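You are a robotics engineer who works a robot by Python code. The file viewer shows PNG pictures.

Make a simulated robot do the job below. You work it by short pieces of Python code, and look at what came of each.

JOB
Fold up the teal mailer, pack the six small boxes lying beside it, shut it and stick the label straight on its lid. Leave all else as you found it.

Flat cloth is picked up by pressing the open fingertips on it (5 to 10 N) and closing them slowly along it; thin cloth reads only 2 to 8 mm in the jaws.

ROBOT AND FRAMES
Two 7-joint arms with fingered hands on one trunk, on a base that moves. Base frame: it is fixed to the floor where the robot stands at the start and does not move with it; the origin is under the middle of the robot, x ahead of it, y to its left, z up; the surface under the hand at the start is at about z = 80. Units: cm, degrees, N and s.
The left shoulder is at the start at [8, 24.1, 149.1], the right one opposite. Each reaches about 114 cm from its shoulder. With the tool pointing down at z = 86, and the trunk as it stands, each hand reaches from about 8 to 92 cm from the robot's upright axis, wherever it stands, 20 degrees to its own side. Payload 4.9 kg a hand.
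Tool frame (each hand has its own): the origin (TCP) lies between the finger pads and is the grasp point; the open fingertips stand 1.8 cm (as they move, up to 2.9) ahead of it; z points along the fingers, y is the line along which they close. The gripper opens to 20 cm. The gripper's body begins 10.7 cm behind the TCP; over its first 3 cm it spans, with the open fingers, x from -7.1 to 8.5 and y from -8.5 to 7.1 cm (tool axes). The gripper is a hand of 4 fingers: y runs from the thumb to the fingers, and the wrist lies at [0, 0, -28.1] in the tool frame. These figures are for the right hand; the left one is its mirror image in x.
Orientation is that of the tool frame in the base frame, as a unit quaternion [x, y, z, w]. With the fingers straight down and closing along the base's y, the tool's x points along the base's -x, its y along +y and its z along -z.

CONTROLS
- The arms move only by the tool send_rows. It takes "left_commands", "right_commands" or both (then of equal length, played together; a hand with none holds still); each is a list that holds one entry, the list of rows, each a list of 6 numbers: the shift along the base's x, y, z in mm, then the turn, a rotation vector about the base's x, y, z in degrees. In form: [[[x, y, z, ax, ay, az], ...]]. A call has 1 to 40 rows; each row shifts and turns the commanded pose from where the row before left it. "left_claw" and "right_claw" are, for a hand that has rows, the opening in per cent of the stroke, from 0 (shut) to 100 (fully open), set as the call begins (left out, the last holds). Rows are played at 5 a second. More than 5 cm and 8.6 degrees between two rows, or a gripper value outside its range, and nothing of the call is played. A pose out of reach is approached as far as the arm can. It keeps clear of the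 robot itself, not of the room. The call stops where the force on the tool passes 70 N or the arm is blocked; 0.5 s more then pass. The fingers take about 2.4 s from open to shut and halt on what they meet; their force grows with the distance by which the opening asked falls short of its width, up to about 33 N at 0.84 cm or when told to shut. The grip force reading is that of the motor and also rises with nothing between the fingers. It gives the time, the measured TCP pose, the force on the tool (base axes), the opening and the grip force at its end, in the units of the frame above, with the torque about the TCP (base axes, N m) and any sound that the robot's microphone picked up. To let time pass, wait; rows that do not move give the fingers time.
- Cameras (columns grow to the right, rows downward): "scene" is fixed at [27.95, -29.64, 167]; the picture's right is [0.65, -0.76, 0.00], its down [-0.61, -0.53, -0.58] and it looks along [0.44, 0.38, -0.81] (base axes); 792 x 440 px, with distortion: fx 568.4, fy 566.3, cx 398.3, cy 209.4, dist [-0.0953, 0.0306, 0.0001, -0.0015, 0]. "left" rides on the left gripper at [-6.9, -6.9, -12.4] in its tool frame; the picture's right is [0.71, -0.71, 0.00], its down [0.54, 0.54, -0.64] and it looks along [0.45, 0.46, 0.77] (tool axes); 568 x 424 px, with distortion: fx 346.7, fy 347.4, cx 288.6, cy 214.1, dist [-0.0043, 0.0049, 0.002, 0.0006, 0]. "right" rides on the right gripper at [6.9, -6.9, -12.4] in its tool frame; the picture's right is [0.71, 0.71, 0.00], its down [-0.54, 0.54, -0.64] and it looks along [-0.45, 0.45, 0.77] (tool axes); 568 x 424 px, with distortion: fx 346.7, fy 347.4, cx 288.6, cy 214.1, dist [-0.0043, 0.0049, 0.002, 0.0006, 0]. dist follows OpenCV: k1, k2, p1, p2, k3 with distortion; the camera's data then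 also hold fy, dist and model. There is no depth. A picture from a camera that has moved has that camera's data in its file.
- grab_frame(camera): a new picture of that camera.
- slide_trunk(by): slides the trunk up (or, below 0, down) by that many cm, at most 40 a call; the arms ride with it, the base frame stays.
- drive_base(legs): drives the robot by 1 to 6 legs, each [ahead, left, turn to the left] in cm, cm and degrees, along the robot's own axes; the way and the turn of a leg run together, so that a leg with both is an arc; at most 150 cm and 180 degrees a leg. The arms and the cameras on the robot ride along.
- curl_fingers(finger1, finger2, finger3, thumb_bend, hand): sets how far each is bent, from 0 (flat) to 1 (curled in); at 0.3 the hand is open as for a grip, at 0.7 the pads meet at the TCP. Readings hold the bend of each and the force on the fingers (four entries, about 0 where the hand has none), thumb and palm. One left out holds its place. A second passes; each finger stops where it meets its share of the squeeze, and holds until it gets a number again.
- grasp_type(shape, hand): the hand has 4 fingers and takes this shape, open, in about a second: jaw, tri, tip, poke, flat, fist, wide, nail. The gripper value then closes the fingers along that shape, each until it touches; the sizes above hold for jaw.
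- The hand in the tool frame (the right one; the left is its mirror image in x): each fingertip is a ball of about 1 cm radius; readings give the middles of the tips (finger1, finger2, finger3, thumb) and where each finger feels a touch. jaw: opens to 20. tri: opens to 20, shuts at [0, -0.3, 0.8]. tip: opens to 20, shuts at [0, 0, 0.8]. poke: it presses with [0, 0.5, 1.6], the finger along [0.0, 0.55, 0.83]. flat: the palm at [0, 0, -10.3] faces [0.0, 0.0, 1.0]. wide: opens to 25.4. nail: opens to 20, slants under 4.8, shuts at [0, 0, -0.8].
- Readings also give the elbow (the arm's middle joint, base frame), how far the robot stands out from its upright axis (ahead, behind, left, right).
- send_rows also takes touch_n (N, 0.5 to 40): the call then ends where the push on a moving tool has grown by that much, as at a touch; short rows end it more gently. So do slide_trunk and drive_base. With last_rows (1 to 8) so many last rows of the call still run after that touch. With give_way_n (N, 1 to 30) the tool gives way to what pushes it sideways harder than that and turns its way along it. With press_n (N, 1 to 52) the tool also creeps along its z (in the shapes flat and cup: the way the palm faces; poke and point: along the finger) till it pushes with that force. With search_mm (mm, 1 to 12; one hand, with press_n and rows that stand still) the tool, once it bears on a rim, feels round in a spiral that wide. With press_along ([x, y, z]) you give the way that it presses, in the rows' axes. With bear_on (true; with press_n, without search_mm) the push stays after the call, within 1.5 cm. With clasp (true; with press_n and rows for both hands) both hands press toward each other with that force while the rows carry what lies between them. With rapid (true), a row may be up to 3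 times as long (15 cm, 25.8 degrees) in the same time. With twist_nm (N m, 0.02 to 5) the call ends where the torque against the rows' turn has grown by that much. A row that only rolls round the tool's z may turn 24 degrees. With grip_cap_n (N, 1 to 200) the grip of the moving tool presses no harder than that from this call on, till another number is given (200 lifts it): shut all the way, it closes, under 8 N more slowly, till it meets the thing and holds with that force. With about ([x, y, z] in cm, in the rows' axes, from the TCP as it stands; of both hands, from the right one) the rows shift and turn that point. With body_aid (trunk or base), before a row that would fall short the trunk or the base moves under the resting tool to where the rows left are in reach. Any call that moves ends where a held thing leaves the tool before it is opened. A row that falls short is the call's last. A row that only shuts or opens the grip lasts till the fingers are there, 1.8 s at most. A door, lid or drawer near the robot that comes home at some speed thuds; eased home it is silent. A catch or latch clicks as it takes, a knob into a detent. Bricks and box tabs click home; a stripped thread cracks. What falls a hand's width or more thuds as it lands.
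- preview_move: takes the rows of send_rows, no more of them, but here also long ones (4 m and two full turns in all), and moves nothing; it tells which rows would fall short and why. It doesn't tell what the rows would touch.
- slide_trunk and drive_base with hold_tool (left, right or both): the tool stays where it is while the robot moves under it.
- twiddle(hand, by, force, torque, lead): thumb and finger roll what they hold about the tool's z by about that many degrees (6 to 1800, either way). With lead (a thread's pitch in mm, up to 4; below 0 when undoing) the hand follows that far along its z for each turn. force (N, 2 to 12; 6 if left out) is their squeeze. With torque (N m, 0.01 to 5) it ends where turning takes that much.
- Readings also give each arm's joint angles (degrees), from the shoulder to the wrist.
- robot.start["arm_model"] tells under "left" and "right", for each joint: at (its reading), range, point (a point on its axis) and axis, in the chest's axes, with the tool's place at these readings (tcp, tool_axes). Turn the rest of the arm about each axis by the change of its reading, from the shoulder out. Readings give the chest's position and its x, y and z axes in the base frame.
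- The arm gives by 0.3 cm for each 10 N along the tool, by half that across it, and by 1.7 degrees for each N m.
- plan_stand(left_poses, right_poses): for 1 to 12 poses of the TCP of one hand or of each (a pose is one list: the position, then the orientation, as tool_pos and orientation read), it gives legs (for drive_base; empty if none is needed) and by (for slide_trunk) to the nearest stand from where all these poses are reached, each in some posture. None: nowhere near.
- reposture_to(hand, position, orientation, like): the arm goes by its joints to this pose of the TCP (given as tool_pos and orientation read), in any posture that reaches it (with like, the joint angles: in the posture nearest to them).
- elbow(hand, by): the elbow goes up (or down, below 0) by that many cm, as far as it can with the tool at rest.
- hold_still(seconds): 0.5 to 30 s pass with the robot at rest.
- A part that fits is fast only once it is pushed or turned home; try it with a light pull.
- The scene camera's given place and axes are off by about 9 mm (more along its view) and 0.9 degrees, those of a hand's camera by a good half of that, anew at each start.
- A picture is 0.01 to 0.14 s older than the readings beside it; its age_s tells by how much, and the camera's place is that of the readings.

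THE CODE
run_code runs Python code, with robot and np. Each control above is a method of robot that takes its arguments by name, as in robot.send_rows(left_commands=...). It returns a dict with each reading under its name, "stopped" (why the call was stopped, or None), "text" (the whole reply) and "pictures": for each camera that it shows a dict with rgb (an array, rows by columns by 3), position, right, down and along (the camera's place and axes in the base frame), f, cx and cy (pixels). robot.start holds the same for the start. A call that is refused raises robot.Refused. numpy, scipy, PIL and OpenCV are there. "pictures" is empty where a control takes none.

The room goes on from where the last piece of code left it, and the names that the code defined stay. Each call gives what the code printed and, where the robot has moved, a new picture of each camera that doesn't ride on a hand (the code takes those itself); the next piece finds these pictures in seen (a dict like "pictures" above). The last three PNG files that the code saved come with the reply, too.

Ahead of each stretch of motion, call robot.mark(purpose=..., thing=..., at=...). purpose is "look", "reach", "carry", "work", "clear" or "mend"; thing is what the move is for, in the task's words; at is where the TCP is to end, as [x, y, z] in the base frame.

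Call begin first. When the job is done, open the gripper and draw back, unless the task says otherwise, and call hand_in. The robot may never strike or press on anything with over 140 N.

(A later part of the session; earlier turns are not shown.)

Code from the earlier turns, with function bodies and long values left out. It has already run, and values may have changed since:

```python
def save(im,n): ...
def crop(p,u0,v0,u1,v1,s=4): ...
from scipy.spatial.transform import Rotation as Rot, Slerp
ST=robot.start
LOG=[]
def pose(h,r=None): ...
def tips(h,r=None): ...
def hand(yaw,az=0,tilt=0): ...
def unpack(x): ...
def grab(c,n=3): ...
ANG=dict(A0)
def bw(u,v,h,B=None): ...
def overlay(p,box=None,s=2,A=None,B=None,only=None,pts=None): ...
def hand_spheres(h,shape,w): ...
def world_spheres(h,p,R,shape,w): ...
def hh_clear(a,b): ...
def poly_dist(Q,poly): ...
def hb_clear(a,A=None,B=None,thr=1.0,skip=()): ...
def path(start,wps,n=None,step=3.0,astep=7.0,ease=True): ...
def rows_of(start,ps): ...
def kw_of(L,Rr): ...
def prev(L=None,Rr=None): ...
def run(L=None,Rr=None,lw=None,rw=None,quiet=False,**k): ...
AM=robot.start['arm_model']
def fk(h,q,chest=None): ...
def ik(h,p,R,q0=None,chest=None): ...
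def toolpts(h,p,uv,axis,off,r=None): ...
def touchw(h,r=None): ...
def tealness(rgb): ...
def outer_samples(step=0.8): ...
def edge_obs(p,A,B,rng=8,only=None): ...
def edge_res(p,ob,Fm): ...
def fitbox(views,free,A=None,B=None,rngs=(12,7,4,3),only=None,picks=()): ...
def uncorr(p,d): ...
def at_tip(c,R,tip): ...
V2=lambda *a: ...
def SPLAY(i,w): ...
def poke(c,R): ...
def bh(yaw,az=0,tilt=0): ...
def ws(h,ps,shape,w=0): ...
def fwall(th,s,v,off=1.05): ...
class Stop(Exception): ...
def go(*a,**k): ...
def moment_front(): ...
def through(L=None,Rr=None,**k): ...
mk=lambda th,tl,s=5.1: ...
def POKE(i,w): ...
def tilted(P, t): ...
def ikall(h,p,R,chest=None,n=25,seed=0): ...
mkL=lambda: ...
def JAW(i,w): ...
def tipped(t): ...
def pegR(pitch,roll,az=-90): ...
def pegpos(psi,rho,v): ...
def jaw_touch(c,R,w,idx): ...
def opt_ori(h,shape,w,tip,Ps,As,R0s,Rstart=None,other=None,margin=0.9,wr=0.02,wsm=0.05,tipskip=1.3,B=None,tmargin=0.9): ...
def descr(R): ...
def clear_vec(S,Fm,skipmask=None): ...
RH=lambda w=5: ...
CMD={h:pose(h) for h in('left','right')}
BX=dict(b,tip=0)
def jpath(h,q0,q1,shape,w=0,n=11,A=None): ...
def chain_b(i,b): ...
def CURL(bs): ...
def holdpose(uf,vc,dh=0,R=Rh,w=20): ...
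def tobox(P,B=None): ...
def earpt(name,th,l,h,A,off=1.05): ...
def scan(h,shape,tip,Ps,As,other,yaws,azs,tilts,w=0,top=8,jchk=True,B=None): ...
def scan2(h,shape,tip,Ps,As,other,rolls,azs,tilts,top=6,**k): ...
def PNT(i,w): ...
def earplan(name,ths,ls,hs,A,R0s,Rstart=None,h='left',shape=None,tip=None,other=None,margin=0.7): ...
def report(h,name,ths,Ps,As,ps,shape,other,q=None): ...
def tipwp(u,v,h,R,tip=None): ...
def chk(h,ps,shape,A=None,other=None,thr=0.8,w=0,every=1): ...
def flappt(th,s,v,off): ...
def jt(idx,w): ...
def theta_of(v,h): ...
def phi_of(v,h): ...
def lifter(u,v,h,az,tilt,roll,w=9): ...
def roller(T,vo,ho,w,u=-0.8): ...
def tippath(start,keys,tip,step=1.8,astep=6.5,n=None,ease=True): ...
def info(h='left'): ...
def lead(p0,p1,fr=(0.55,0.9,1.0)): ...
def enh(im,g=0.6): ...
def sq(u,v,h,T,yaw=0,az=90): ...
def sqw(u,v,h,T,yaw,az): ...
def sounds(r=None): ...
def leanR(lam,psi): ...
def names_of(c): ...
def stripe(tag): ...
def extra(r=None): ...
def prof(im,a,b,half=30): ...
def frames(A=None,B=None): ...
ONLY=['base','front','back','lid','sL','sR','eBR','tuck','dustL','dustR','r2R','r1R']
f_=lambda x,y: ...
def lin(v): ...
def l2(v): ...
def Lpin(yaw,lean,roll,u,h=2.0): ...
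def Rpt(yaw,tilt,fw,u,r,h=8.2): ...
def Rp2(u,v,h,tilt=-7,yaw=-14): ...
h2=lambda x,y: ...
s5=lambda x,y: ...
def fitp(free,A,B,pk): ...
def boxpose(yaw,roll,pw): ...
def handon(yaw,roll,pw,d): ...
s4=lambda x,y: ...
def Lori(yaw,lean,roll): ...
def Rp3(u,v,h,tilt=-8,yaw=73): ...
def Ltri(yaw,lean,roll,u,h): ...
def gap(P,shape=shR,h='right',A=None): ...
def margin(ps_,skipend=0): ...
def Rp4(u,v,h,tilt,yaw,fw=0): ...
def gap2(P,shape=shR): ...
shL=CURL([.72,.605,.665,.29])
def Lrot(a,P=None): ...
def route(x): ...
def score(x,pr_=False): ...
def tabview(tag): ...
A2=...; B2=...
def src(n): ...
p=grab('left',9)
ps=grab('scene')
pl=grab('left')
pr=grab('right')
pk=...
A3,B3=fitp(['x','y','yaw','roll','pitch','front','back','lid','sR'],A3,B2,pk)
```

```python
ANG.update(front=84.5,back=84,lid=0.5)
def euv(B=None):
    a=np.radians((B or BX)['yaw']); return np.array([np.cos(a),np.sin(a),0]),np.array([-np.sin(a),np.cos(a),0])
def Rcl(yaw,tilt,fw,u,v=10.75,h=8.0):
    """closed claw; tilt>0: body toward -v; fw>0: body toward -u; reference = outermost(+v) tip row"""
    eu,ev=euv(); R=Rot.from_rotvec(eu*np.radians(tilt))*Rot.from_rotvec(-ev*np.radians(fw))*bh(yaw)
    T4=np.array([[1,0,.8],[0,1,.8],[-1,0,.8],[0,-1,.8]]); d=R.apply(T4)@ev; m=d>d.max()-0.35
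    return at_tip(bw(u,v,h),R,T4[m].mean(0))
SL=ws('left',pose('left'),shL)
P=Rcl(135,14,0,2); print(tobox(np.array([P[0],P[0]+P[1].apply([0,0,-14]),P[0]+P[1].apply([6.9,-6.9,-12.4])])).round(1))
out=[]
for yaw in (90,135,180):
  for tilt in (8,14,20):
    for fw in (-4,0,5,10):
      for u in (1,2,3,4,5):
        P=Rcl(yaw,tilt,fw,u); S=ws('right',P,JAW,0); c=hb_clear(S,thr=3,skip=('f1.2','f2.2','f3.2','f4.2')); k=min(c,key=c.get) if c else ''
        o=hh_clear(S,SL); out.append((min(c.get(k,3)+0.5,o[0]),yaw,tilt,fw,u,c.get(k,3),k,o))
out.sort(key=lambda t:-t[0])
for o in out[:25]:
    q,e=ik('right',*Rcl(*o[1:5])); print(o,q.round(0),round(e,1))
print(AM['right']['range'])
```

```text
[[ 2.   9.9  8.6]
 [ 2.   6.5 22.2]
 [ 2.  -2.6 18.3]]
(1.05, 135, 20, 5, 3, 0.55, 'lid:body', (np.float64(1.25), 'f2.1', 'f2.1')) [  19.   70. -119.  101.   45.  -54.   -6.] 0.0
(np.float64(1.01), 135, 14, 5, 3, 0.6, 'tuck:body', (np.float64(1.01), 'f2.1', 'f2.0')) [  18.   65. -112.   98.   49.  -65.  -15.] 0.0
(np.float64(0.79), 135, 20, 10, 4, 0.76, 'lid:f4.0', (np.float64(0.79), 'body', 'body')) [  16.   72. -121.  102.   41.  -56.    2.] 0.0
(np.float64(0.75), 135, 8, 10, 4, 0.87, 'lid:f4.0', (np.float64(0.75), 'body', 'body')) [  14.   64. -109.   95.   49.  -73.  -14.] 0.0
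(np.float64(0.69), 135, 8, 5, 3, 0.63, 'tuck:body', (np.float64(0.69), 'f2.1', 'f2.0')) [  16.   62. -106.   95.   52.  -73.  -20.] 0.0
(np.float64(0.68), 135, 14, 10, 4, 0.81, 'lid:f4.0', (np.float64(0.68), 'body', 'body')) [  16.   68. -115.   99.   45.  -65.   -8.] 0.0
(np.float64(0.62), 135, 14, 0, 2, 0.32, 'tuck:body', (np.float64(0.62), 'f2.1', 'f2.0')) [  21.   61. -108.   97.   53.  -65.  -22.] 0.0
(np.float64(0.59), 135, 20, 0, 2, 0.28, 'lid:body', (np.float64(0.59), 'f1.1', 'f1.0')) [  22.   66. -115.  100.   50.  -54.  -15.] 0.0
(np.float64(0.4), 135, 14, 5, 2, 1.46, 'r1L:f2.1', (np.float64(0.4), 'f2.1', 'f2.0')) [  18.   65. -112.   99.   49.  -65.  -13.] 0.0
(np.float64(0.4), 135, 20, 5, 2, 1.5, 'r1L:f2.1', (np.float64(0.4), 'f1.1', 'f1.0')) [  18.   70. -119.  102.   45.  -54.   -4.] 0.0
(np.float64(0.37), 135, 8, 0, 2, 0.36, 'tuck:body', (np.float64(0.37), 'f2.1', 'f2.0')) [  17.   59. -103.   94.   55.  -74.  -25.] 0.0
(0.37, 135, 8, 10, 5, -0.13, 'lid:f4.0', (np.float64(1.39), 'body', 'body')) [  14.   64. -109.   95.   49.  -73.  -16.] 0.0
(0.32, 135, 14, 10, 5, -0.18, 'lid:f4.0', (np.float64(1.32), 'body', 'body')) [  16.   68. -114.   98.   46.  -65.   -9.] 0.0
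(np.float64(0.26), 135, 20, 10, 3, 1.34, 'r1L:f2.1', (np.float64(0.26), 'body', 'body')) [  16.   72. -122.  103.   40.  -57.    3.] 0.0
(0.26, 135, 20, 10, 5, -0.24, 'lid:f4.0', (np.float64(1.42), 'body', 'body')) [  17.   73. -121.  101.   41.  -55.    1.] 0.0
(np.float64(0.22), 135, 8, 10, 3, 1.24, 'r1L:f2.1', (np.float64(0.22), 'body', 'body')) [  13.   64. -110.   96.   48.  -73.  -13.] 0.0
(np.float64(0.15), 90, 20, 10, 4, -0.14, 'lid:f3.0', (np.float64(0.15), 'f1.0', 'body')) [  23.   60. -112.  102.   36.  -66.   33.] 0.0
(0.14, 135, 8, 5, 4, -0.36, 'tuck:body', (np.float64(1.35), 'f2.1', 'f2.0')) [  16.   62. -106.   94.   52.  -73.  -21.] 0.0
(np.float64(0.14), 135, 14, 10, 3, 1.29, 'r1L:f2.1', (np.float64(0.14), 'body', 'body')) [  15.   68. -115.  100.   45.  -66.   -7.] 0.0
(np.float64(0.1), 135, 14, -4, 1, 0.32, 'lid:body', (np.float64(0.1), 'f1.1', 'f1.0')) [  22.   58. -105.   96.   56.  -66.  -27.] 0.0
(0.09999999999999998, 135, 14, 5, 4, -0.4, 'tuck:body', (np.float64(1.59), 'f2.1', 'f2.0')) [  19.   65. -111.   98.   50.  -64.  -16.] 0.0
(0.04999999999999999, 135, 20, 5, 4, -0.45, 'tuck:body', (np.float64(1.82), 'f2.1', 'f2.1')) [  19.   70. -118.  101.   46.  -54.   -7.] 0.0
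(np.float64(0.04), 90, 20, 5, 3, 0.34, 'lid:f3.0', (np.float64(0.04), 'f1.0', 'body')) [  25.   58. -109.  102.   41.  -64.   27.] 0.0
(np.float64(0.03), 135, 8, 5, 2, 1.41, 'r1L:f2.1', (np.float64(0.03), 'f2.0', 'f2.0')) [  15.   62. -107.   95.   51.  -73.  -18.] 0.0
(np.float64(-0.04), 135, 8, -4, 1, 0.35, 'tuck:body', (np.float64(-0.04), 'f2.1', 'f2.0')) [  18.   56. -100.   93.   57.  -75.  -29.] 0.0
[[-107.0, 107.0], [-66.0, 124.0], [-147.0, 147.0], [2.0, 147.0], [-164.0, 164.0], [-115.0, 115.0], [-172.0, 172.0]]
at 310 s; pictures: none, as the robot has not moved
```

```python
eu,ev=euv()
p0,R0=CMD['right']; print(tobox(p0), tobox(pose('right')[0]))
tgt=(p0+np.array([0,0,4.2])-0.6*eu+0.3*ev, bh(0,0,0))
rows=path(CMD['right'],[(p0+np.array([0,0,2.2])-0.5*ev,R0),tgt],n=10)
robot.mark(purpose='mend',thing='mailer left inner wall',at=[float(v) for v in tgt[0]])
r=run(Rr=rows,rw=0)
info('right'); info('left'); print(ST['right_bend'],ST['right_shape'])
ps=grab('scene'); pl=grab('left'); pr=grab('right')
Bt=dict(B3); Bt.update(roll=0,pitch=0)
save(overlay(ps,(100,30,330,340),s=3,A=A3,B=Bt),'a.png')
save(overlay(pl,s=2,A=A3,B=Bt),'b.png')
save(overlay(pr,s=2,A=A3,B=Bt),'c.png')
```

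```text
[ 1.19 -0.6   7.61] [ 1.11 -0.17  8.2 ]
right err [ 0.33 -0.36 -2.5 ] [-3.91  1.1  -9.36]
t 310.8 stopped: stopped in row 4 (left hand): the held thing left the tool; the commanded pose is now the measured one
right pos [47.34 34.35 89.36] z [-0.02 -0.07 -1.  ] y [ 0.81 -0.59  0.02] F [1.3, 1.8, 5.5] w 2.39 jaw ff [5.6, 0.1, 0.0, 0.1, 0.0, 0.1]
   q [28.8, 35.9, -89.3, 102.9, 36.5, -104.9, 104.4] elb [30.26, -1.45, 112.69] tips [[53.65, 42.98, 88.01], [48.45, 33.73, 88.33], [46.93, 33.41, 88.49], [46.44, 34.93, 88.2]]
  + left_touch [[0.29, -0.69, 0.67], None, [1.36, -0.2, 1.74], None]
  + right_touch [[11.38, 0.37, 1.52], None, None, None]
  + right joints allow a turn about the tool's z of [90.0, -300.0]
  + stopped in row 4 (left hand) the held thing left the tool; the commanded pose is now the measured one
310.8 stop stopped in row 4 (left hand): the held thing left the tool; the commanded pose is now the measured one w 2.39 F [1.3, 1.8, 5.5] ff [5.6, 0.1, 0.0, 0.1, 0.0, 0.1] tips [[2.77, 10.07, 7.96], [2.31, -0.54, 8.28], [1.11, -1.5, 8.44], [-0.02, -0.37, 8.15]] | other [0.2, -1.4, 3.8] [5.9, 0.0, 9.7, 0.0, 0.0, 0.1]
310.8 stop stopped in row 4 (left hand): the held thing left the tool; the commanded pose is now the measured one w 8.62 F [0.2, -1.4, 3.8] ff [5.9, 0.0, 9.7, 0.0, 0.0, 0.1] tips [[-2.94, 9.93, 1.95], [-0.34, 12.92, 3.57], [-2.57, 12.35, 1.27], [-8.1, 3.48, -3.91]] | other [1.3, 1.8, 5.5] [5.6, 0.1, 0.0, 0.1, 0.0, 0.1]
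[0.31, 0.68, 0.69, 0.7] jaw
at 315 s; pictures: scene, a.png, b.png, c.png
```

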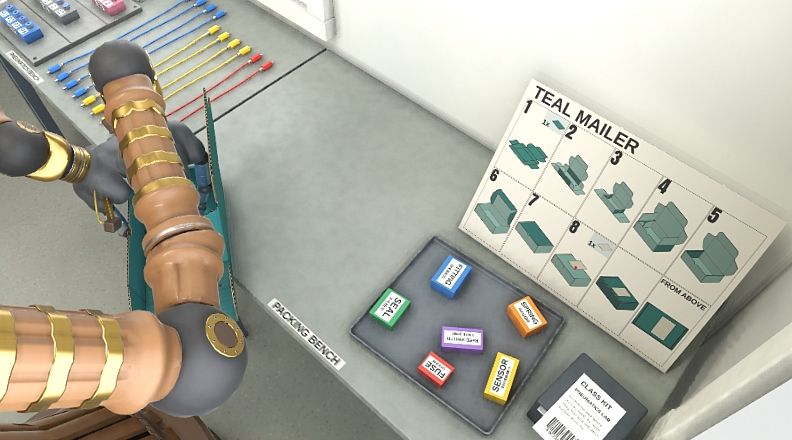

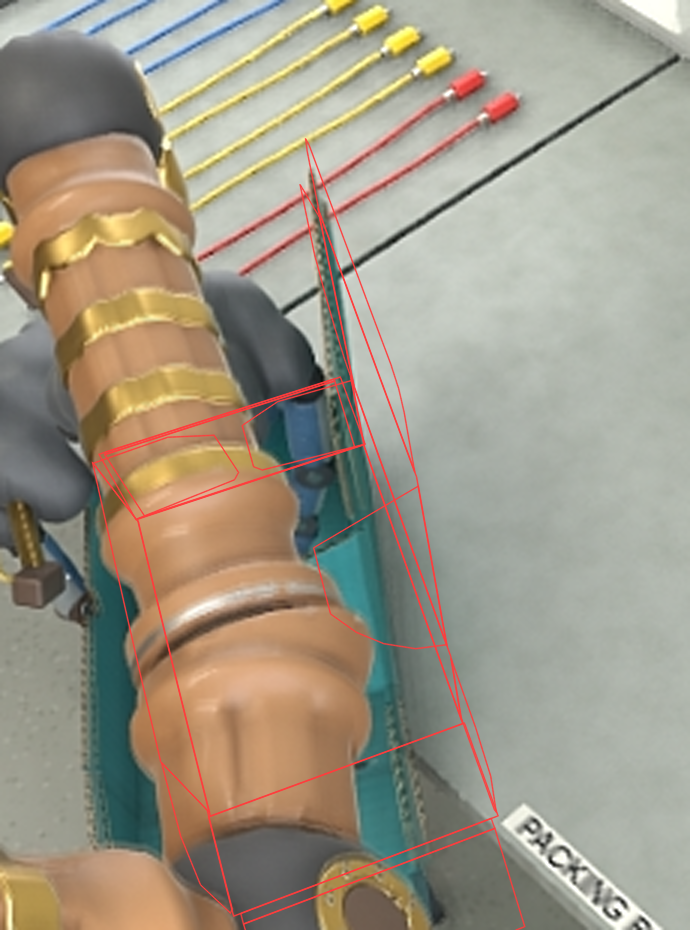

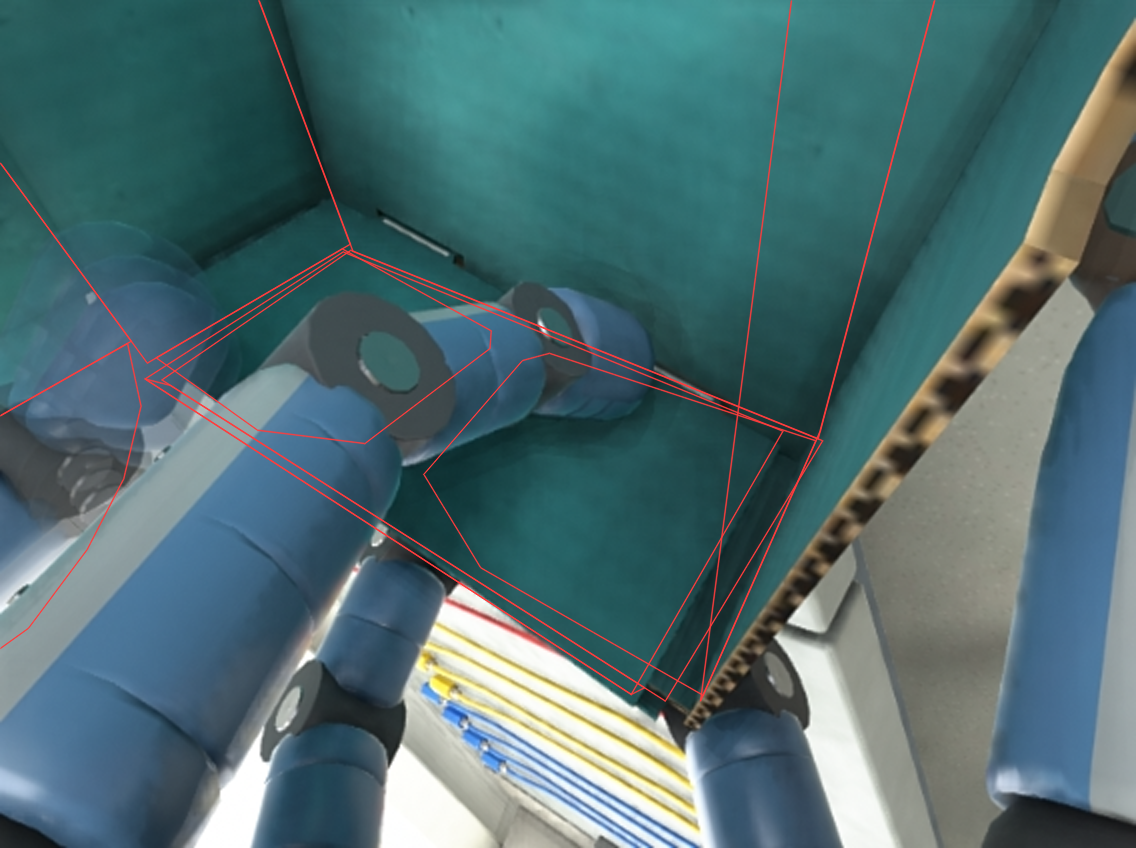

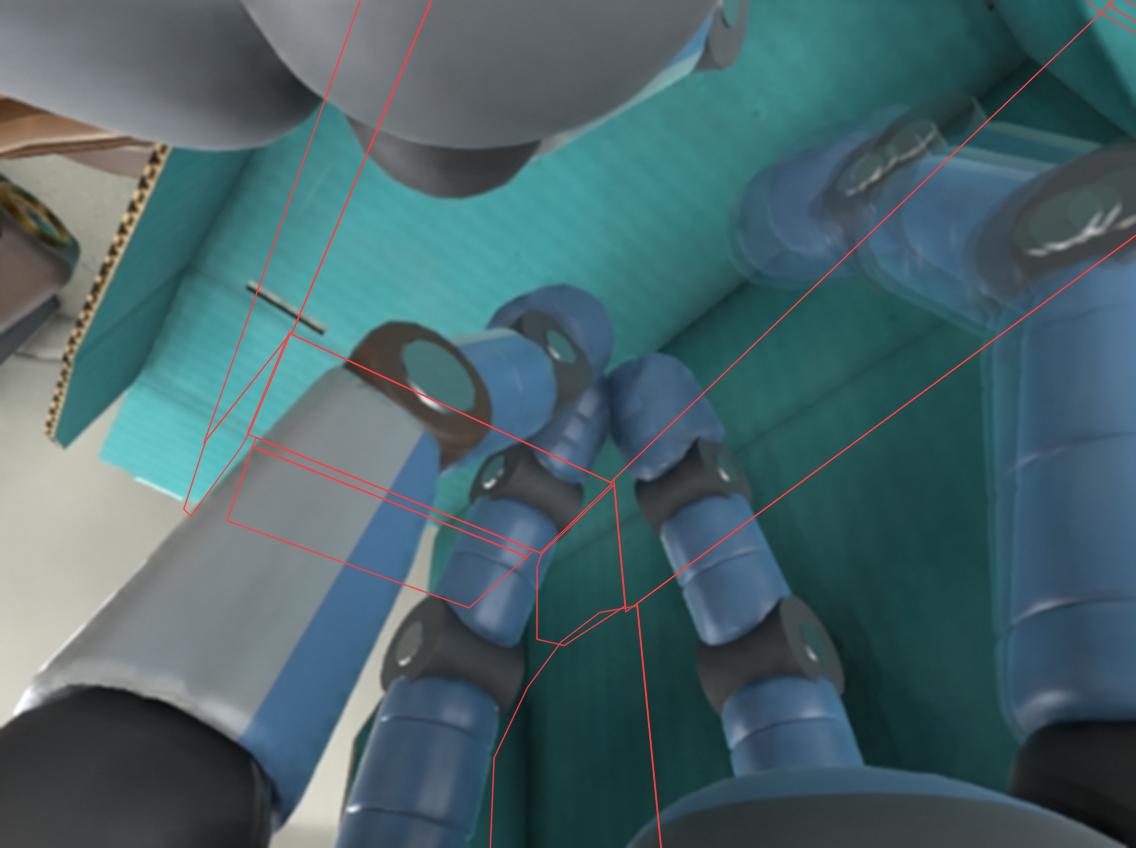

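```python
ps=grab('scene'); pl=grab('left'); pr=grab('right')
pk=[(pr,'base',(-5.37,-10.8,0.1),h2(250,286)),(pr,'base',(-2.2,-10.8,0.1),h2(324,331)),(pr,'r2R',(-6.82,-25.1,0),h2(99,457)),
    (pl,'base',(5.65,10.7,0.12),h2(378,210)),(pl,'base',(2.45,10.7,0.12),h2(461,260)),(pl,'front',(-13.8,11.25,0),h2(688,727)),(pr,'eFR',(-13.42,-15.86,0),h2(50,435))]
Bt=dict(B3); Bt.update(roll=0,pitch=0,yaw=-33,x=45.9)
A4,B4=fitp(['x','y','yaw','roll','pitch','front'],A3,Bt,pk[:6])
A4,B4=fitbox([ps,pl,pr],['x','y','yaw','roll','pitch','front','back','lid'],A4,B4,rngs=(6,4,3),only=ONLY,picks=pk[:6])
save(overlay(ps,(100,30,330,340),s=3,A=A4,B=B4),'a.png')
save(overlay(pl,s=2,A=A4,B=B4),'b.png')
save(overlay(pr,s=2,A=A4,B=B4),'c.png')
print(seen.keys(), robot.start.keys())
```

```text
{'x': np.float64(45.28), 'y': np.float64(35.44), 'yaw': np.float64(-33.26), 'roll': np.float64(-0.66), 'pitch': np.float64(-0.13), 'front': np.float64(87.98)} [-0.5 -0.4  2.   1.7 -0.7 -0.5 -1.9  0.3  2.8 -0.1 -0.   0.1]
{'x': (45.36, 0.06), 'y': (35.5, 0.04), 'yaw': (-33.39, 0.12), 'roll': (-0.37, 0.15), 'pitch': (0.17, 0.16), 'front': (87.26, 0.54), 'back': (80.99, 1.19), 'lid': (2.73, 1.47)} [51, 4, 14] med 0.58
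dict_keys(['scene']) dict_keys(['stopped', 'text', 'clock', 'left_tool_pos', 'left_orientation', 'left_wrist_force', 'left_wrist_torque', 'left_grip_width', 'left_grasp_force', 'left_shape', 'left_bend', 'left_finger forces', 'left_fingertips', 'left_joint angles', 'left_elbow', 'right_tool_pos', 'right_orientation', 'right_wrist_force', 'right_wrist_torque', 'right_grip_width', 'right_grasp_force', 'right_shape', 'right_bend', 'right_finger forces', 'right_fingertips', 'right_joint angles', 'right_elbow', 'trunk travel left (down, up)', 'robot x, y, heading', 'stands out', 'chest position', 'chest axes', 'pictures', 'arm_model'])
at 315 s; pictures: a.png, b.png, c.png
```

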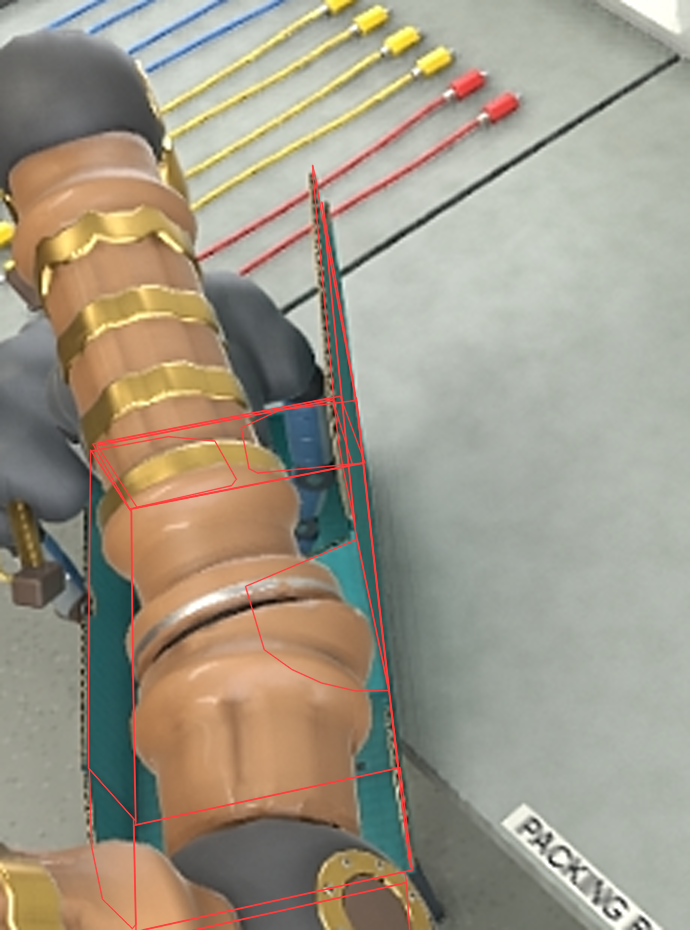

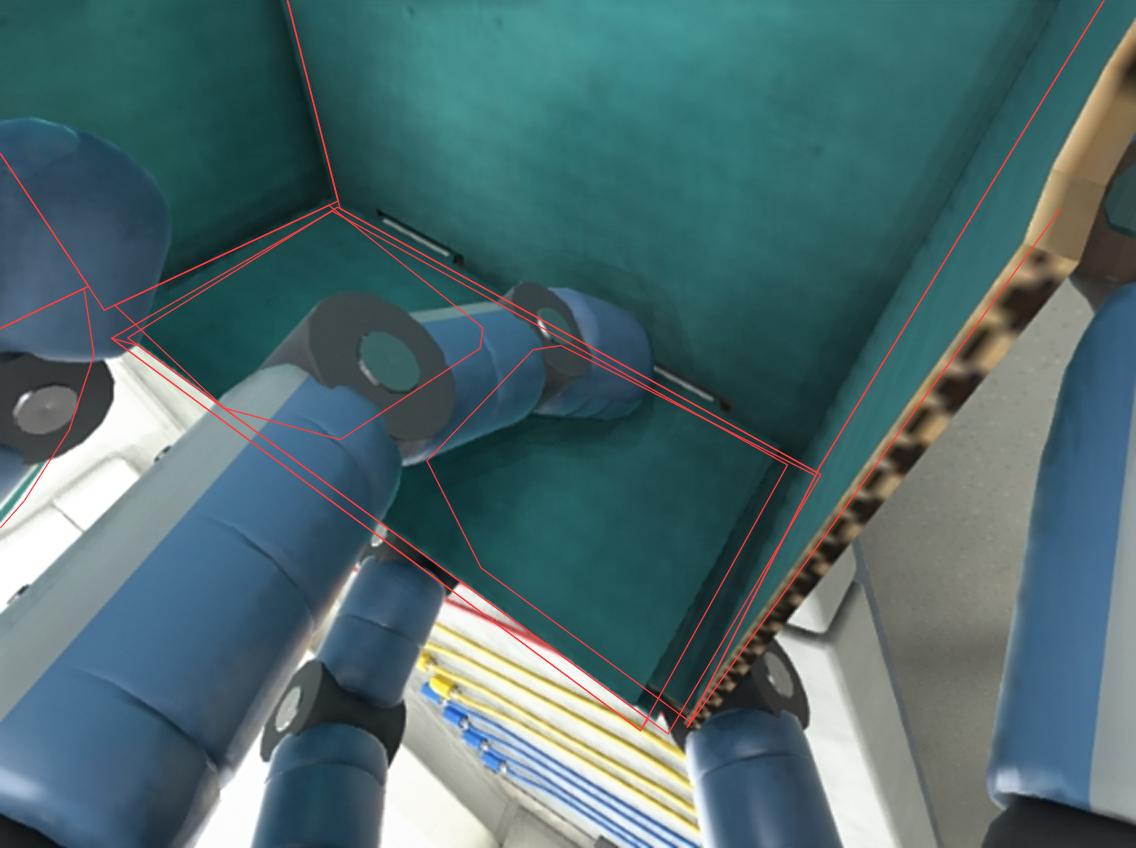

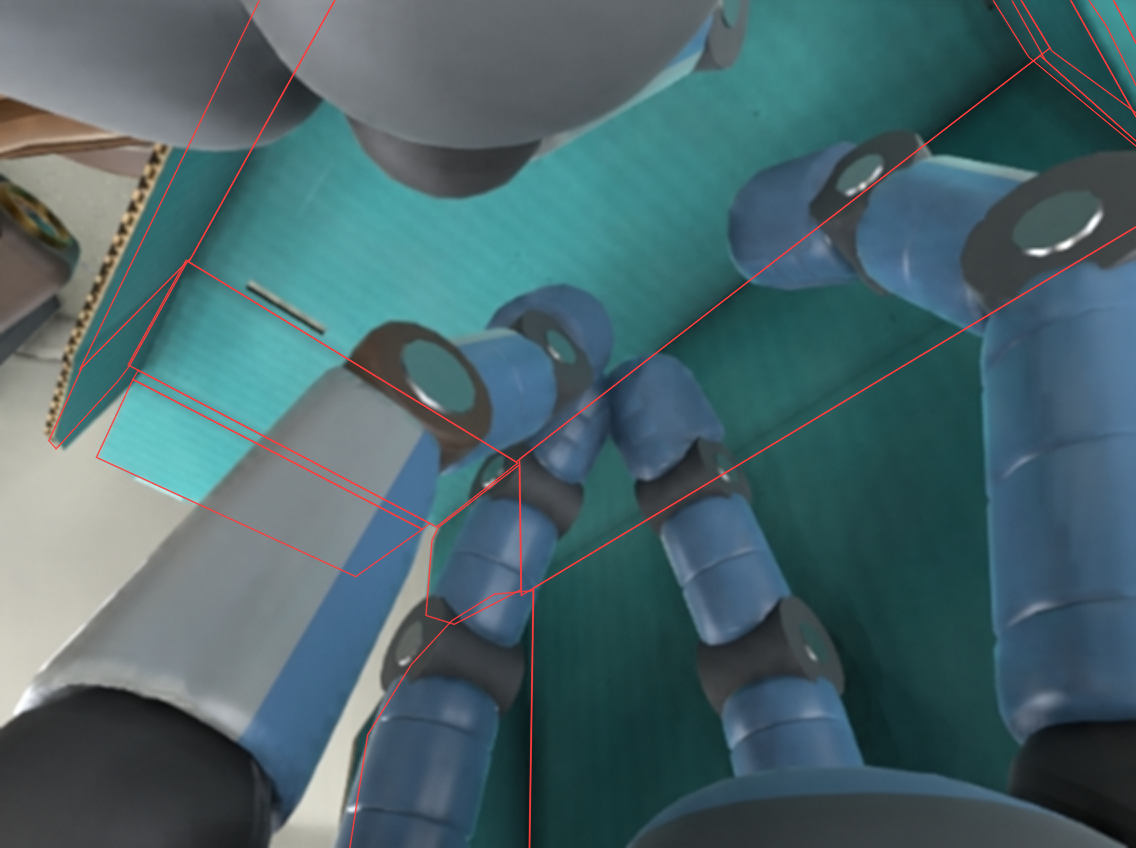

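```python
BX.update(x=B4['x'],y=B4['y'],yaw=B4['yaw'],roll=0,pitch=0); ANG.update(front=87,back=82,lid=2)
CMD['left']=pose('left'); CMD['right']=pose('right')
piv=tips('left')[2].copy(); print(piv, tobox(tips('left')).round(2))
def rotabout(P,piv,deg,shift=(0,0,0)):
    Q=Rot.from_euler('z',deg,degrees=True); return (piv+Q.apply(P[0]-piv)+np.array(shift,float),Q*P[1])
def boxabout(B,piv,deg,shift=(0,0,0)):
    Q=Rot.from_euler('z',deg,degrees=True); c=piv+Q.apply(np.array([B['x'],B['y'],piv[2]])-piv)+np.array(shift,float); b=dict(B); b.update(x=c[0],y=c[1],yaw=B['yaw']+deg); return b
BOLD=dict(BX)
for deg in (15,24):
    PL=rotabout(CMD['left'],piv,deg); q,e=ik('left',*PL); print(deg,q.round(0),round(e,2),boxabout(BOLD,piv,deg))
    BX.update(boxabout(BOLD,piv,deg)); SL=ws('left',PL,shL); print(hb_clear(SL,thr=1.2))
    out=[]
    for yaw in (120,135):
      for tilt in (8,14,20):
        for fw in (0,3,6):
          for u in (2,2.5,3,3.5,4):
            P=Rcl(yaw,tilt,fw,u); S=ws('right',P,JAW,0); c=hb_clear(S,thr=3,skip=('f1.2','f2.2','f3.2','f4.2')); k=min(c,key=c.get) if c else ''
            o=hh_clear(S,SL); out.append((round(min(c.get(k,3)+0.5,o[0]),2),yaw,tilt,fw,u,c.get(k,3),k,o))
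    out.sort(key=lambda t:-t[0])
    for o in out[:8]:
        q,e=ik('right',*Rcl(*o[1:5])); print(o,q.round(0),round(e,1))
    BX.update(BOLD)
```

```text
[49.91 47.43 81.32] [[-2.86 10.02  1.95]
 [-0.62 13.29  3.57]
 [-2.77 12.47  1.27]
 [-7.25  3.02 -3.91]]
15 [  67.   46. -136.  115.   -6.  -75.  115.] 0.0 {'x': np.float64(48.60190638232584), 'y': np.float64(34.72559480005014), 'z': 80.15, 'yaw': -18.389775531110153, 'tip': 0, 'roll': 0, 'pitch': 0}
{'base:f1.2': 0.87, 'base:f3.2': 0.47, 'base:f4.1': 0.3, 'base:f4.2': 1.04, 'front:f3.1': 1.0, 'front:f4.0': 0.62, 'front:f4.1': 0.3, 'front:f4.2': 1.04, 'eFL:f1.1': 0.81, 'eFL:f1.2': -0.74, 'eFL:f3.1': 0.8, 'eFL:f3.2': 0.02, 'eBL:f1.2': 1.17, 'sL:f1.1': 1.06, 'sL:f1.2': -0.49, 'sL:f2.2': 0.99, 'sL:f3.0': 1.06, 'sL:f3.1': 0.55, 'sL:f3.2': -0.23, 'r2L:f1.1': 0.5, 'r2L:f1.2': -1.04, 'r2L:f3.1': 1.11, 'r2L:f3.2': 0.33, 'table:f1.2': 1.05, 'table:f3.1': 1.02, 'table:f3.2': 0.37}
(np.float64(1.2), 135, 8, 6, 3.5, 0.75, 'tuck:body', (np.float64(1.2), 'body', 'body')) [  15.   64. -108.   93.   54.  -70.  -28.] 0.0
(np.float64(1.09), 135, 20, 6, 3.5, 0.66, 'lid:body', (np.float64(1.09), 'body', 'body')) [  18.   73. -120.   99.   49.  -49.  -15.] 0.0
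(np.float64(1.06), 135, 14, 6, 3.5, 0.72, 'tuck:body', (np.float64(1.06), 'body', 'body')) [  18.   67. -113.   97.   52.  -61.  -24.] 0.0
(0.98, 135, 8, 3, 3, 0.48, 'tuck:body', (np.float64(1.2), 'f2.1', 'f2.0')) [  16.   62. -105.   92.   56.  -71.  -32.] 0.0
(0.95, 135, 14, 3, 3, 0.45, 'tuck:body', (np.float64(1.21), 'f1.0', 'f1.0')) [  19.   64. -110.   96.   54.  -62.  -29.] 0.0
(np.float64(0.93), 135, 8, 6, 3, 1.25, 'tuck:body', (np.float64(0.93), 'body', 'body')) [  15.   64. -108.   94.   54.  -70.  -27.] 0.0
(0.89, 135, 20, 3, 3, 0.39, 'lid:body', (np.float64(1.12), 'f1.1', 'f1.0')) [  20.   69. -117.   98.   53.  -51.  -23.] 0.0
(0.88, 120, 8, 6, 3.5, 0.38, 'dustL:f3.0', (np.float64(1.27), 'f1.0', 'body')) [  16.   62. -106.   93.   52.  -72.  -15.] 0.0
24 [  67.   41. -133.  113.   -8.  -82.  118.] 0.0 {'x': np.float64(50.60500179795865), 'y': np.float64(34.67774956593487), 'z': 80.15, 'yaw': -9.389775531110153, 'tip': 0, 'roll': 0, 'pitch': 0}
{'base:f1.2': 0.87, 'base:f3.2': 0.47, 'base:f4.1': 0.3, 'base:f4.2': 1.04, 'front:f3.1': 1.0, 'front:f4.0': 0.62, 'front:f4.1': 0.3, 'front:f4.2': 1.04, 'eFL:f1.1': 0.81, 'eFL:f1.2': -0.74, 'eFL:f3.1': 0.8, 'eFL:f3.2': 0.02, 'eBL:f1.2': 1.17, 'sL:f1.1': 1.06, 'sL:f1.2': -0.49, 'sL:f2.2': 0.99, 'sL:f3.0': 1.06, 'sL:f3.1': 0.55, 'sL:f3.2': -0.23, 'r2L:f1.1': 0.5, 'r2L:f1.2': -1.04, 'r2L:f3.1': 1.11, 'r2L:f3.2': 0.33, 'table:f1.2': 1.05, 'table:f3.1': 1.02, 'table:f3.2': 0.37}
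(np.float64(1.2), 135, 8, 6, 3.5, 0.75, 'tuck:body', (np.float64(1.2), 'body', 'body')) [  14.   64. -107.   91.   56.  -68.  -39.] 0.0
(np.float64(1.09), 135, 20, 6, 3.5, 0.66, 'lid:body', (np.float64(1.09), 'body', 'body')) [  19.   70. -117.   96.   54.  -49.  -31.] 0.0
(np.float64(1.06), 135, 14, 6, 3.5, 0.72, 'tuck:body', (np.float64(1.06), 'body', 'body')) [  18.   66. -111.   94.   55.  -60.  -36.] 0.0
(0.98, 135, 8, 3, 3, 0.48, 'tuck:body', (np.float64(1.2), 'f2.1', 'f2.0')) [  15.   62. -104.   90.   57.  -70.  -43.] 0.0
(0.95, 135, 14, 3, 3, 0.45, 'tuck:body', (np.float64(1.21), 'f1.0', 'f1.0')) [  19.   63. -107.   93.   57.  -62.  -42.] 0.0
(np.float64(0.93), 135, 8, 6, 3, 1.25, 'tuck:body', (np.float64(0.93), 'body', 'body')) [  14.   64. -107.   92.   55.  -68.  -38.] 0.0
(0.89, 135, 20, 3, 3, 0.39, 'lid:body', (np.float64(1.12), 'f1.1', 'f1.0')) [  21.   65. -112.   95.   57.  -53.  -40.] 0.0
(0.88, 120, 8, 6, 3.5, 0.38, 'dustL:f3.0', (np.float64(1.27), 'f1.0', 'body')) [  15.   62. -105.   91.   54.  -70.  -26.] 0.0
at 315 s; pictures: none, as the robot has not moved
```

```python
n=24
tt=np.cumsum(np.r_[.5,np.ones(n-3),.8,.4]); tt/=tt[-1]
sm=lambda t:np.clip(t,0,1)**2*(3-2*np.clip(t,0,1))
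Lr=[rotabout(CMD['left'],piv,24*sm(t/0.7)) for t in tt]
pR0,RR0=CMD['right']; y0=np.degrees(np.arctan2(*RR0.apply([0,1,0])[[1,0]])); pR1=np.array([46.6,34.3,92.3])
dR=RR0*hand(y0).inv()
Rr=[(pR0+(pR1-pR0)*sm(t/0.3), Rot.from_rotvec(dR.as_rotvec()*(1-t))*hand(y0+(125.6-y0)*t)) for t in tt]
for k in range(0,n,2):
    S=ws('right',Rr[k],JAW,0); Bk=boxabout(BOLD,piv,24*sm(tt[k]/0.7))
    print(k,hb_clear(S,B=BOLD,thr=1),hb_clear(S,B=Bk,thr=1),hh_clear(S,ws('left',Lr[k],shL)))
r=prev(Lr,Rr)
```

```text
0 {'tuck:body': 0.74} {'tuck:body': 0.75} (np.float64(1.33), 'cam', 'body')
2 {} {} (np.float64(1.2), 'cam', 'body')
4 {} {} (np.float64(1.76), 'f1.0', 'body')
6 {} {} (np.float64(0.63), 'f1.0', 'body')
8 {} {} (np.float64(-0.1), 'f1.0', 'body')
10 {} {} (np.float64(-0.09), 'f1.0', 'body')
12 {} {} (np.float64(0.22), 'f1.1', 'cam')
14 {} {} (np.float64(-0.42), 'f1.1', 'cam')
16 {} {} (np.float64(-0.72), 'f1.1', 'cam')
18 {} {} (np.float64(-1.0), 'f2.1', 'body')
20 {} {} (np.float64(-1.08), 'f2.1', 'body')
22 {} {} (np.float64(-0.68), 'f2.1', 'body')
every row is in reach
left fingertips at the last pose, as now bent (base frame): [[49.4, 45.0, 81.9], [52.2, 47.9, 83.6], [49.9, 47.5, 81.2], [44.0, 38.8, 76.1]]
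right fingertips at the last pose, as now bent (base frame): [[42.7, 31.4, 91.3], [45.8, 35.0, 91.0], [47.3, 34.9, 91.2], [47.2, 33.3, 91.1]]
at 315 s; pictures: scene
```

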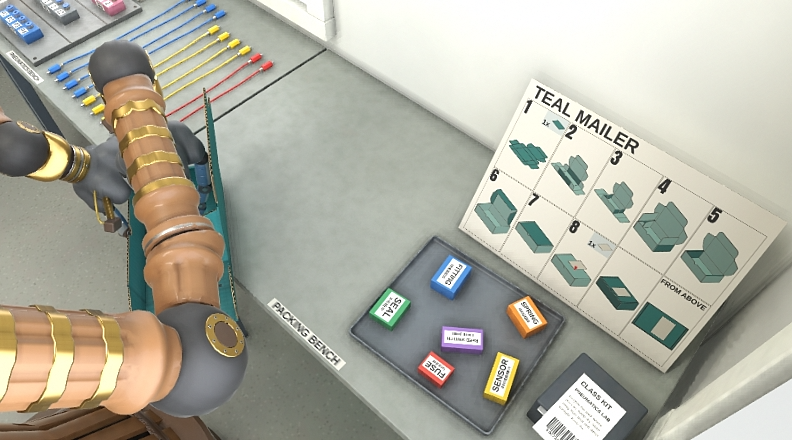

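```python
pR1=np.array([46.3,33.3,92.0]); pR2=np.array([50.6,33.3,92.0])
Rr=[(pR0+(pR1-pR0)*sm(t/0.25)+(pR2-pR1)*sm((t-0.08)/0.7), Rot.from_rotvec(dR.as_rotvec()*(1-t))*hand(y0+(125.6-y0)*t)) for t in tt]
worst=9
for k in range(0,n,1):
    S=ws('right',Rr[k],JAW,0); Bk=boxabout(BOLD,piv,24*sm(tt[k]/0.7)); Bl=boxabout(BOLD,piv,max(0,24*sm(tt[k]/0.7)-6)); o=hh_clear(S,ws('left',Lr[k],shL)); worst=min(worst,o[0])
    if k%2==0: print(k,hb_clear(S,B=Bl,thr=1),hb_clear(S,B=Bk,thr=1),o)
if worst>0.9:
    robot.mark(purpose='mend',thing='mailer',at=[float(v) for v in Lr[-1][0]])
    r=run(Lr,Rr)
    info('left'); print(ST['right_bend'])
    BX.update(boxabout(BOLD,piv,24))
    ps=grab('scene'); pl=grab('left'); pr=grab('right')
    save(overlay(ps,(100,30,330,340),s=3),'a.png'); save(overlay(pl,s=2),'b.png'); save(overlay(pr,s=2),'c.png')
```

```text
0 {'tuck:body': 0.73} {'tuck:body': 0.75} (np.float64(1.35), 'cam', 'body')
2 {} {} (np.float64(1.49), 'cam', 'body')
4 {} {} (np.float64(2.38), 'f1.0', 'body')
6 {} {} (np.float64(1.63), 'f1.0', 'body')
8 {} {} (np.float64(1.14), 'f1.0', 'body')
10 {} {} (np.float64(1.04), 'f1.0', 'body')
12 {} {} (np.float64(1.35), 'f1.0', 'body')
14 {} {} (np.float64(2.03), 'f1.0', 'body')
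16 {} {} (np.float64(2.3), 'f1.1', 'cam')
18 {} {} (np.float64(2.27), 'f2.0', 'body')
20 {} {} (np.float64(1.55), 'f2.0', 'body')
22 {} {} (np.float64(1.23), 'f2.0', 'body')
left err [0.03 0.03 0.  ] [ 0.05 -0.02  0.09]
right err [ 0.02 -0.21 -0.2 ] [ 0.21 -0.65 -0.07]
t 320.5 stopped: None
left pos [49.98 45.96 82.65] z [ 0.57  0.14 -0.81] y [0.57 0.64 0.52] F [-1.2, -1.8, 4.2] w 8.68 fingers ff [6.4, 0.1, 11.0, 0.0, 0.1, 0.1]
   q [67.9, 40.3, -133.9, 113.9, -8.7, -82.3, 117.9] elb [18.09, 79.79, 113.18] tips [[49.45, 45.07, 82.0], [52.18, 47.92, 83.62], [49.9, 47.64, 81.28], [43.99, 38.87, 76.13]]
right pos [50.62 33.09 91.8 ] z [ 0.01  0.   -1.  ] y [-0.58  0.81 -0.  ] F [-0.2, -0.3, 0.5] w 0.02 jaw ff [0.0, 0.0, 0.1, 0.0, 0.0, 0.0]
   q [25.6, 68.5, -111.1, 105.1, 62.1, -76.5, -38.6] elb [43.84, -6.57, 131.19] tips [[49.81, 32.41, 91.02], [49.89, 33.7, 90.71], [51.27, 33.72, 90.91], [51.13, 32.47, 90.97]]
  + left_touch [[0.33, -0.66, 0.86], None, [1.41, -0.28, 1.69], None]
  + left joints allow a turn about the tool's z of [340.0, -80.0]
  + right joints allow a turn about the tool's z of [250.0, -140.0]
320.5 stop None w 8.68 F [-1.2, -1.8, 4.2] ff [6.4, 0.1, 11.0, 0.0, 0.1, 0.1] tips [[-1.85, 10.24, 1.95], [-1.14, 14.13, 3.57], [-2.89, 12.64, 1.23], [-3.0, 2.06, -3.92]] | other [-0.2, -0.3, 0.5] [0.0, 0.0, 0.1, 0.0, 0.0, 0.0]
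[0.7, 0.69, 0.7, 0.7]
at 325 s; pictures: scene, a.png, b.png, c.png
```

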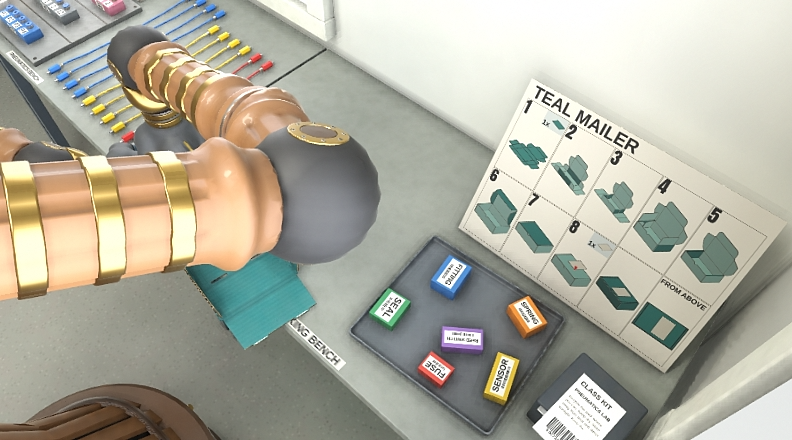

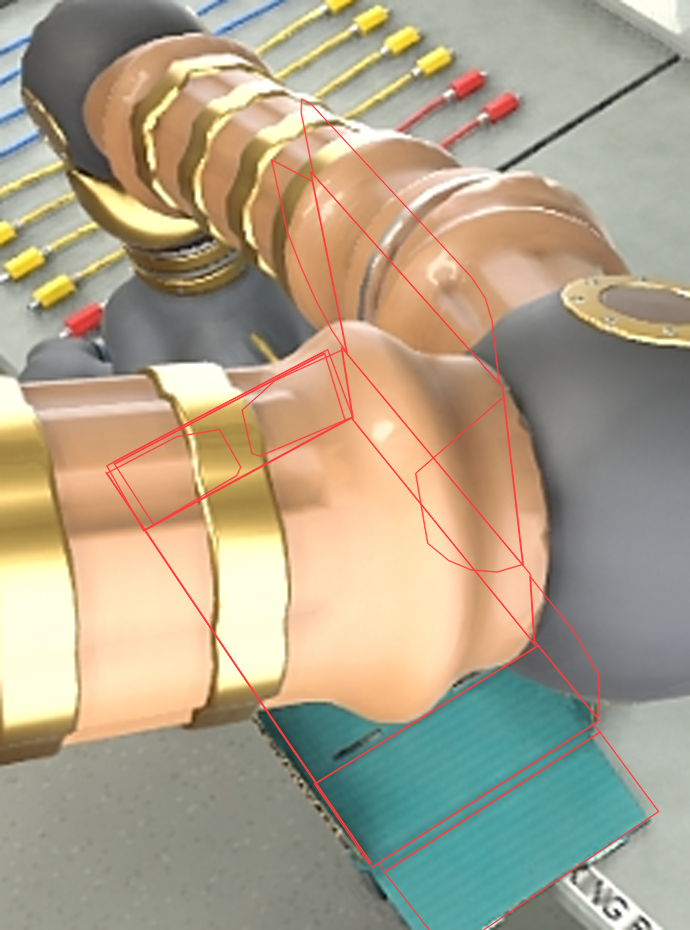

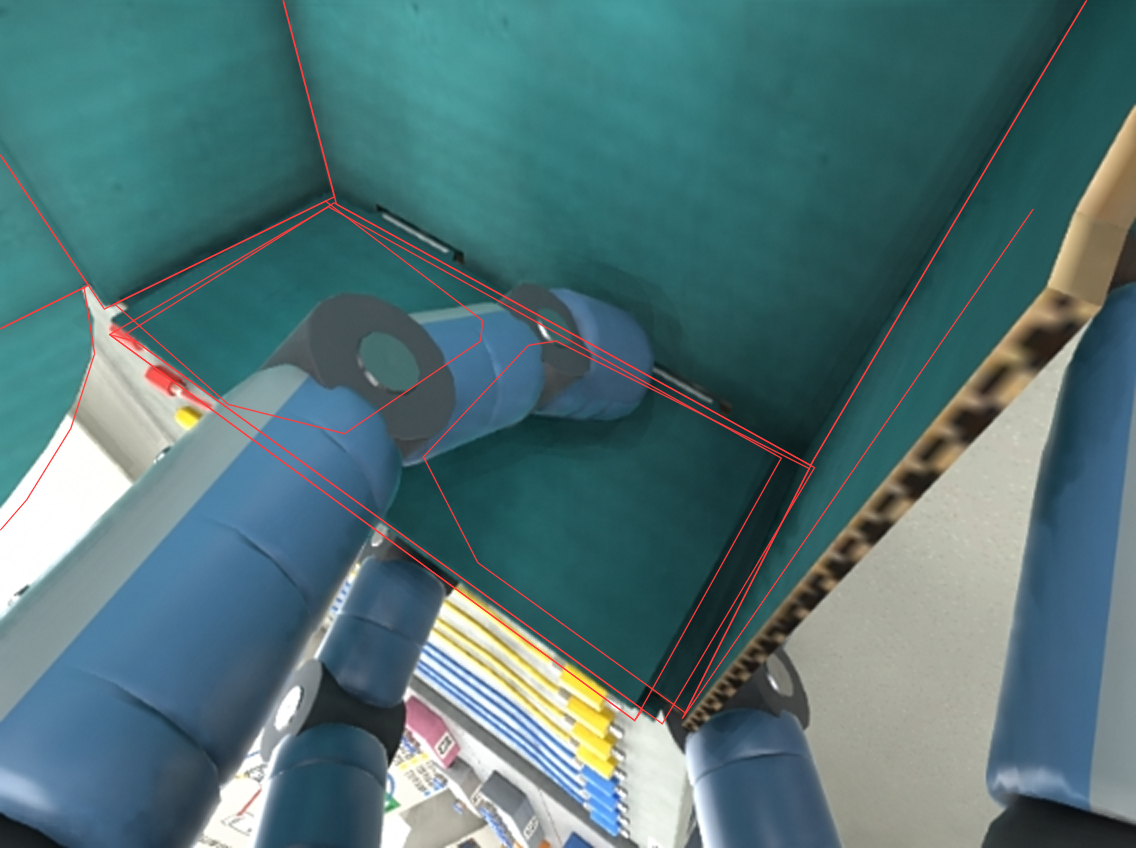

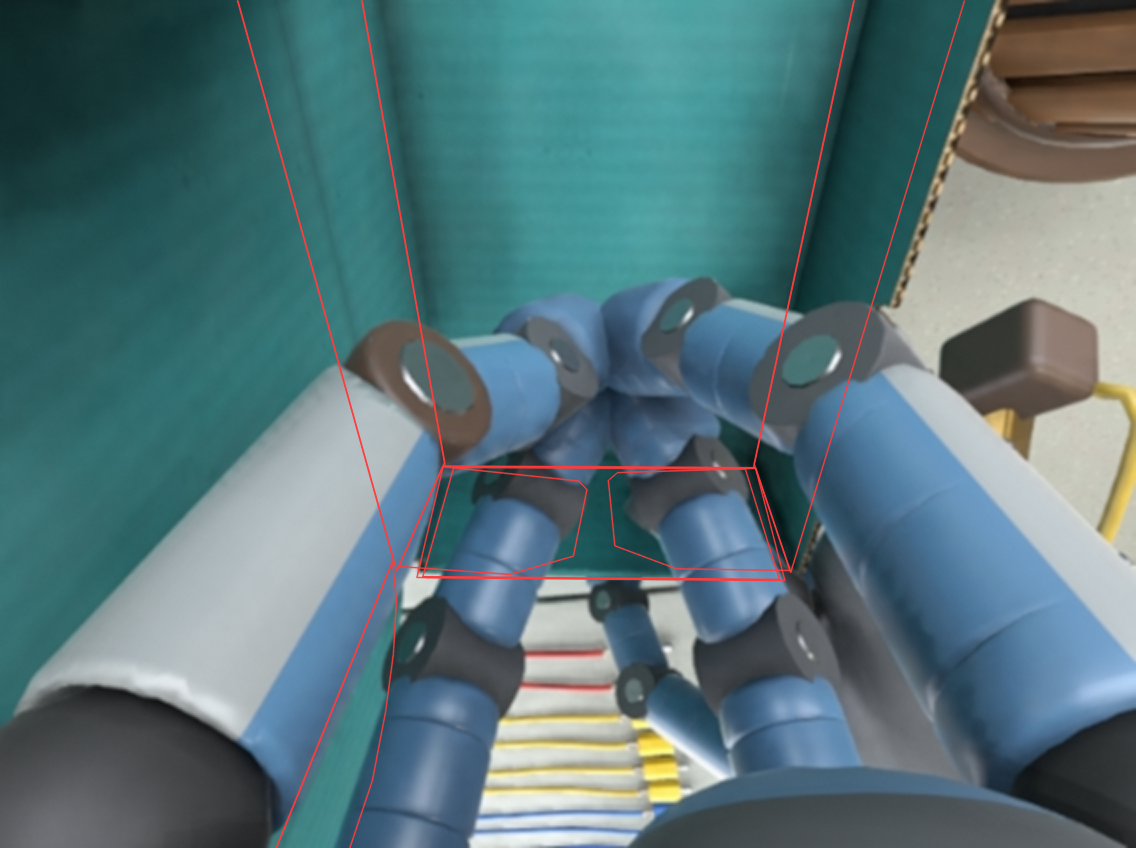

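```python
ps=grab('scene'); pl=grab('left'); pr=grab('right')
pk=[(pl,'base',(5.65,10.7,0.12),h2(378,208)),(pl,'base',(2.45,10.7,0.12),h2(461,258)),(pl,'base',(-5.37,10.7,0.12),h2(730,405)),(pl,'front',(-13.8,11.25,0),h2(690,727)),(pl,'back',(13.95,10.6,0),h2(88,287))]
A4,B4=fitbox([ps,pl,pr],['x','y','yaw','roll','pitch','front','back','lid'],dict(ANG,front=83),BX,rngs=(10,6,4,3),only=ONLY,picks=pk)
save(overlay(ps,(100,130,330,360),s=3,A=A4,B=B4),'a.png')
save(overlay(pl,s=2,A=A4,B=B4),'b.png')
save(overlay(pr,s=2,A=A4,B=B4),'c.png')
print(tobox(tips('left'),B4).round(2))
```

```text
{'x': (50.44, 0.02), 'y': (34.77, 0.04), 'yaw': (-10.69, 0.08), 'roll': (-0.01, 0.08), 'pitch': (0.0, 0.15), 'front': (84.5, 0.28), 'back': (83.33, 0.68), 'lid': (-3.69, 1.5)} [43, 10, 16] med 0.58
[[-2.88  9.93  1.95]
 [-0.72 13.25  3.57]
 [-2.92 12.55  1.23]
 [-7.1   2.83 -3.92]]
at 331 s; pictures: a.png, b.png, c.png
```

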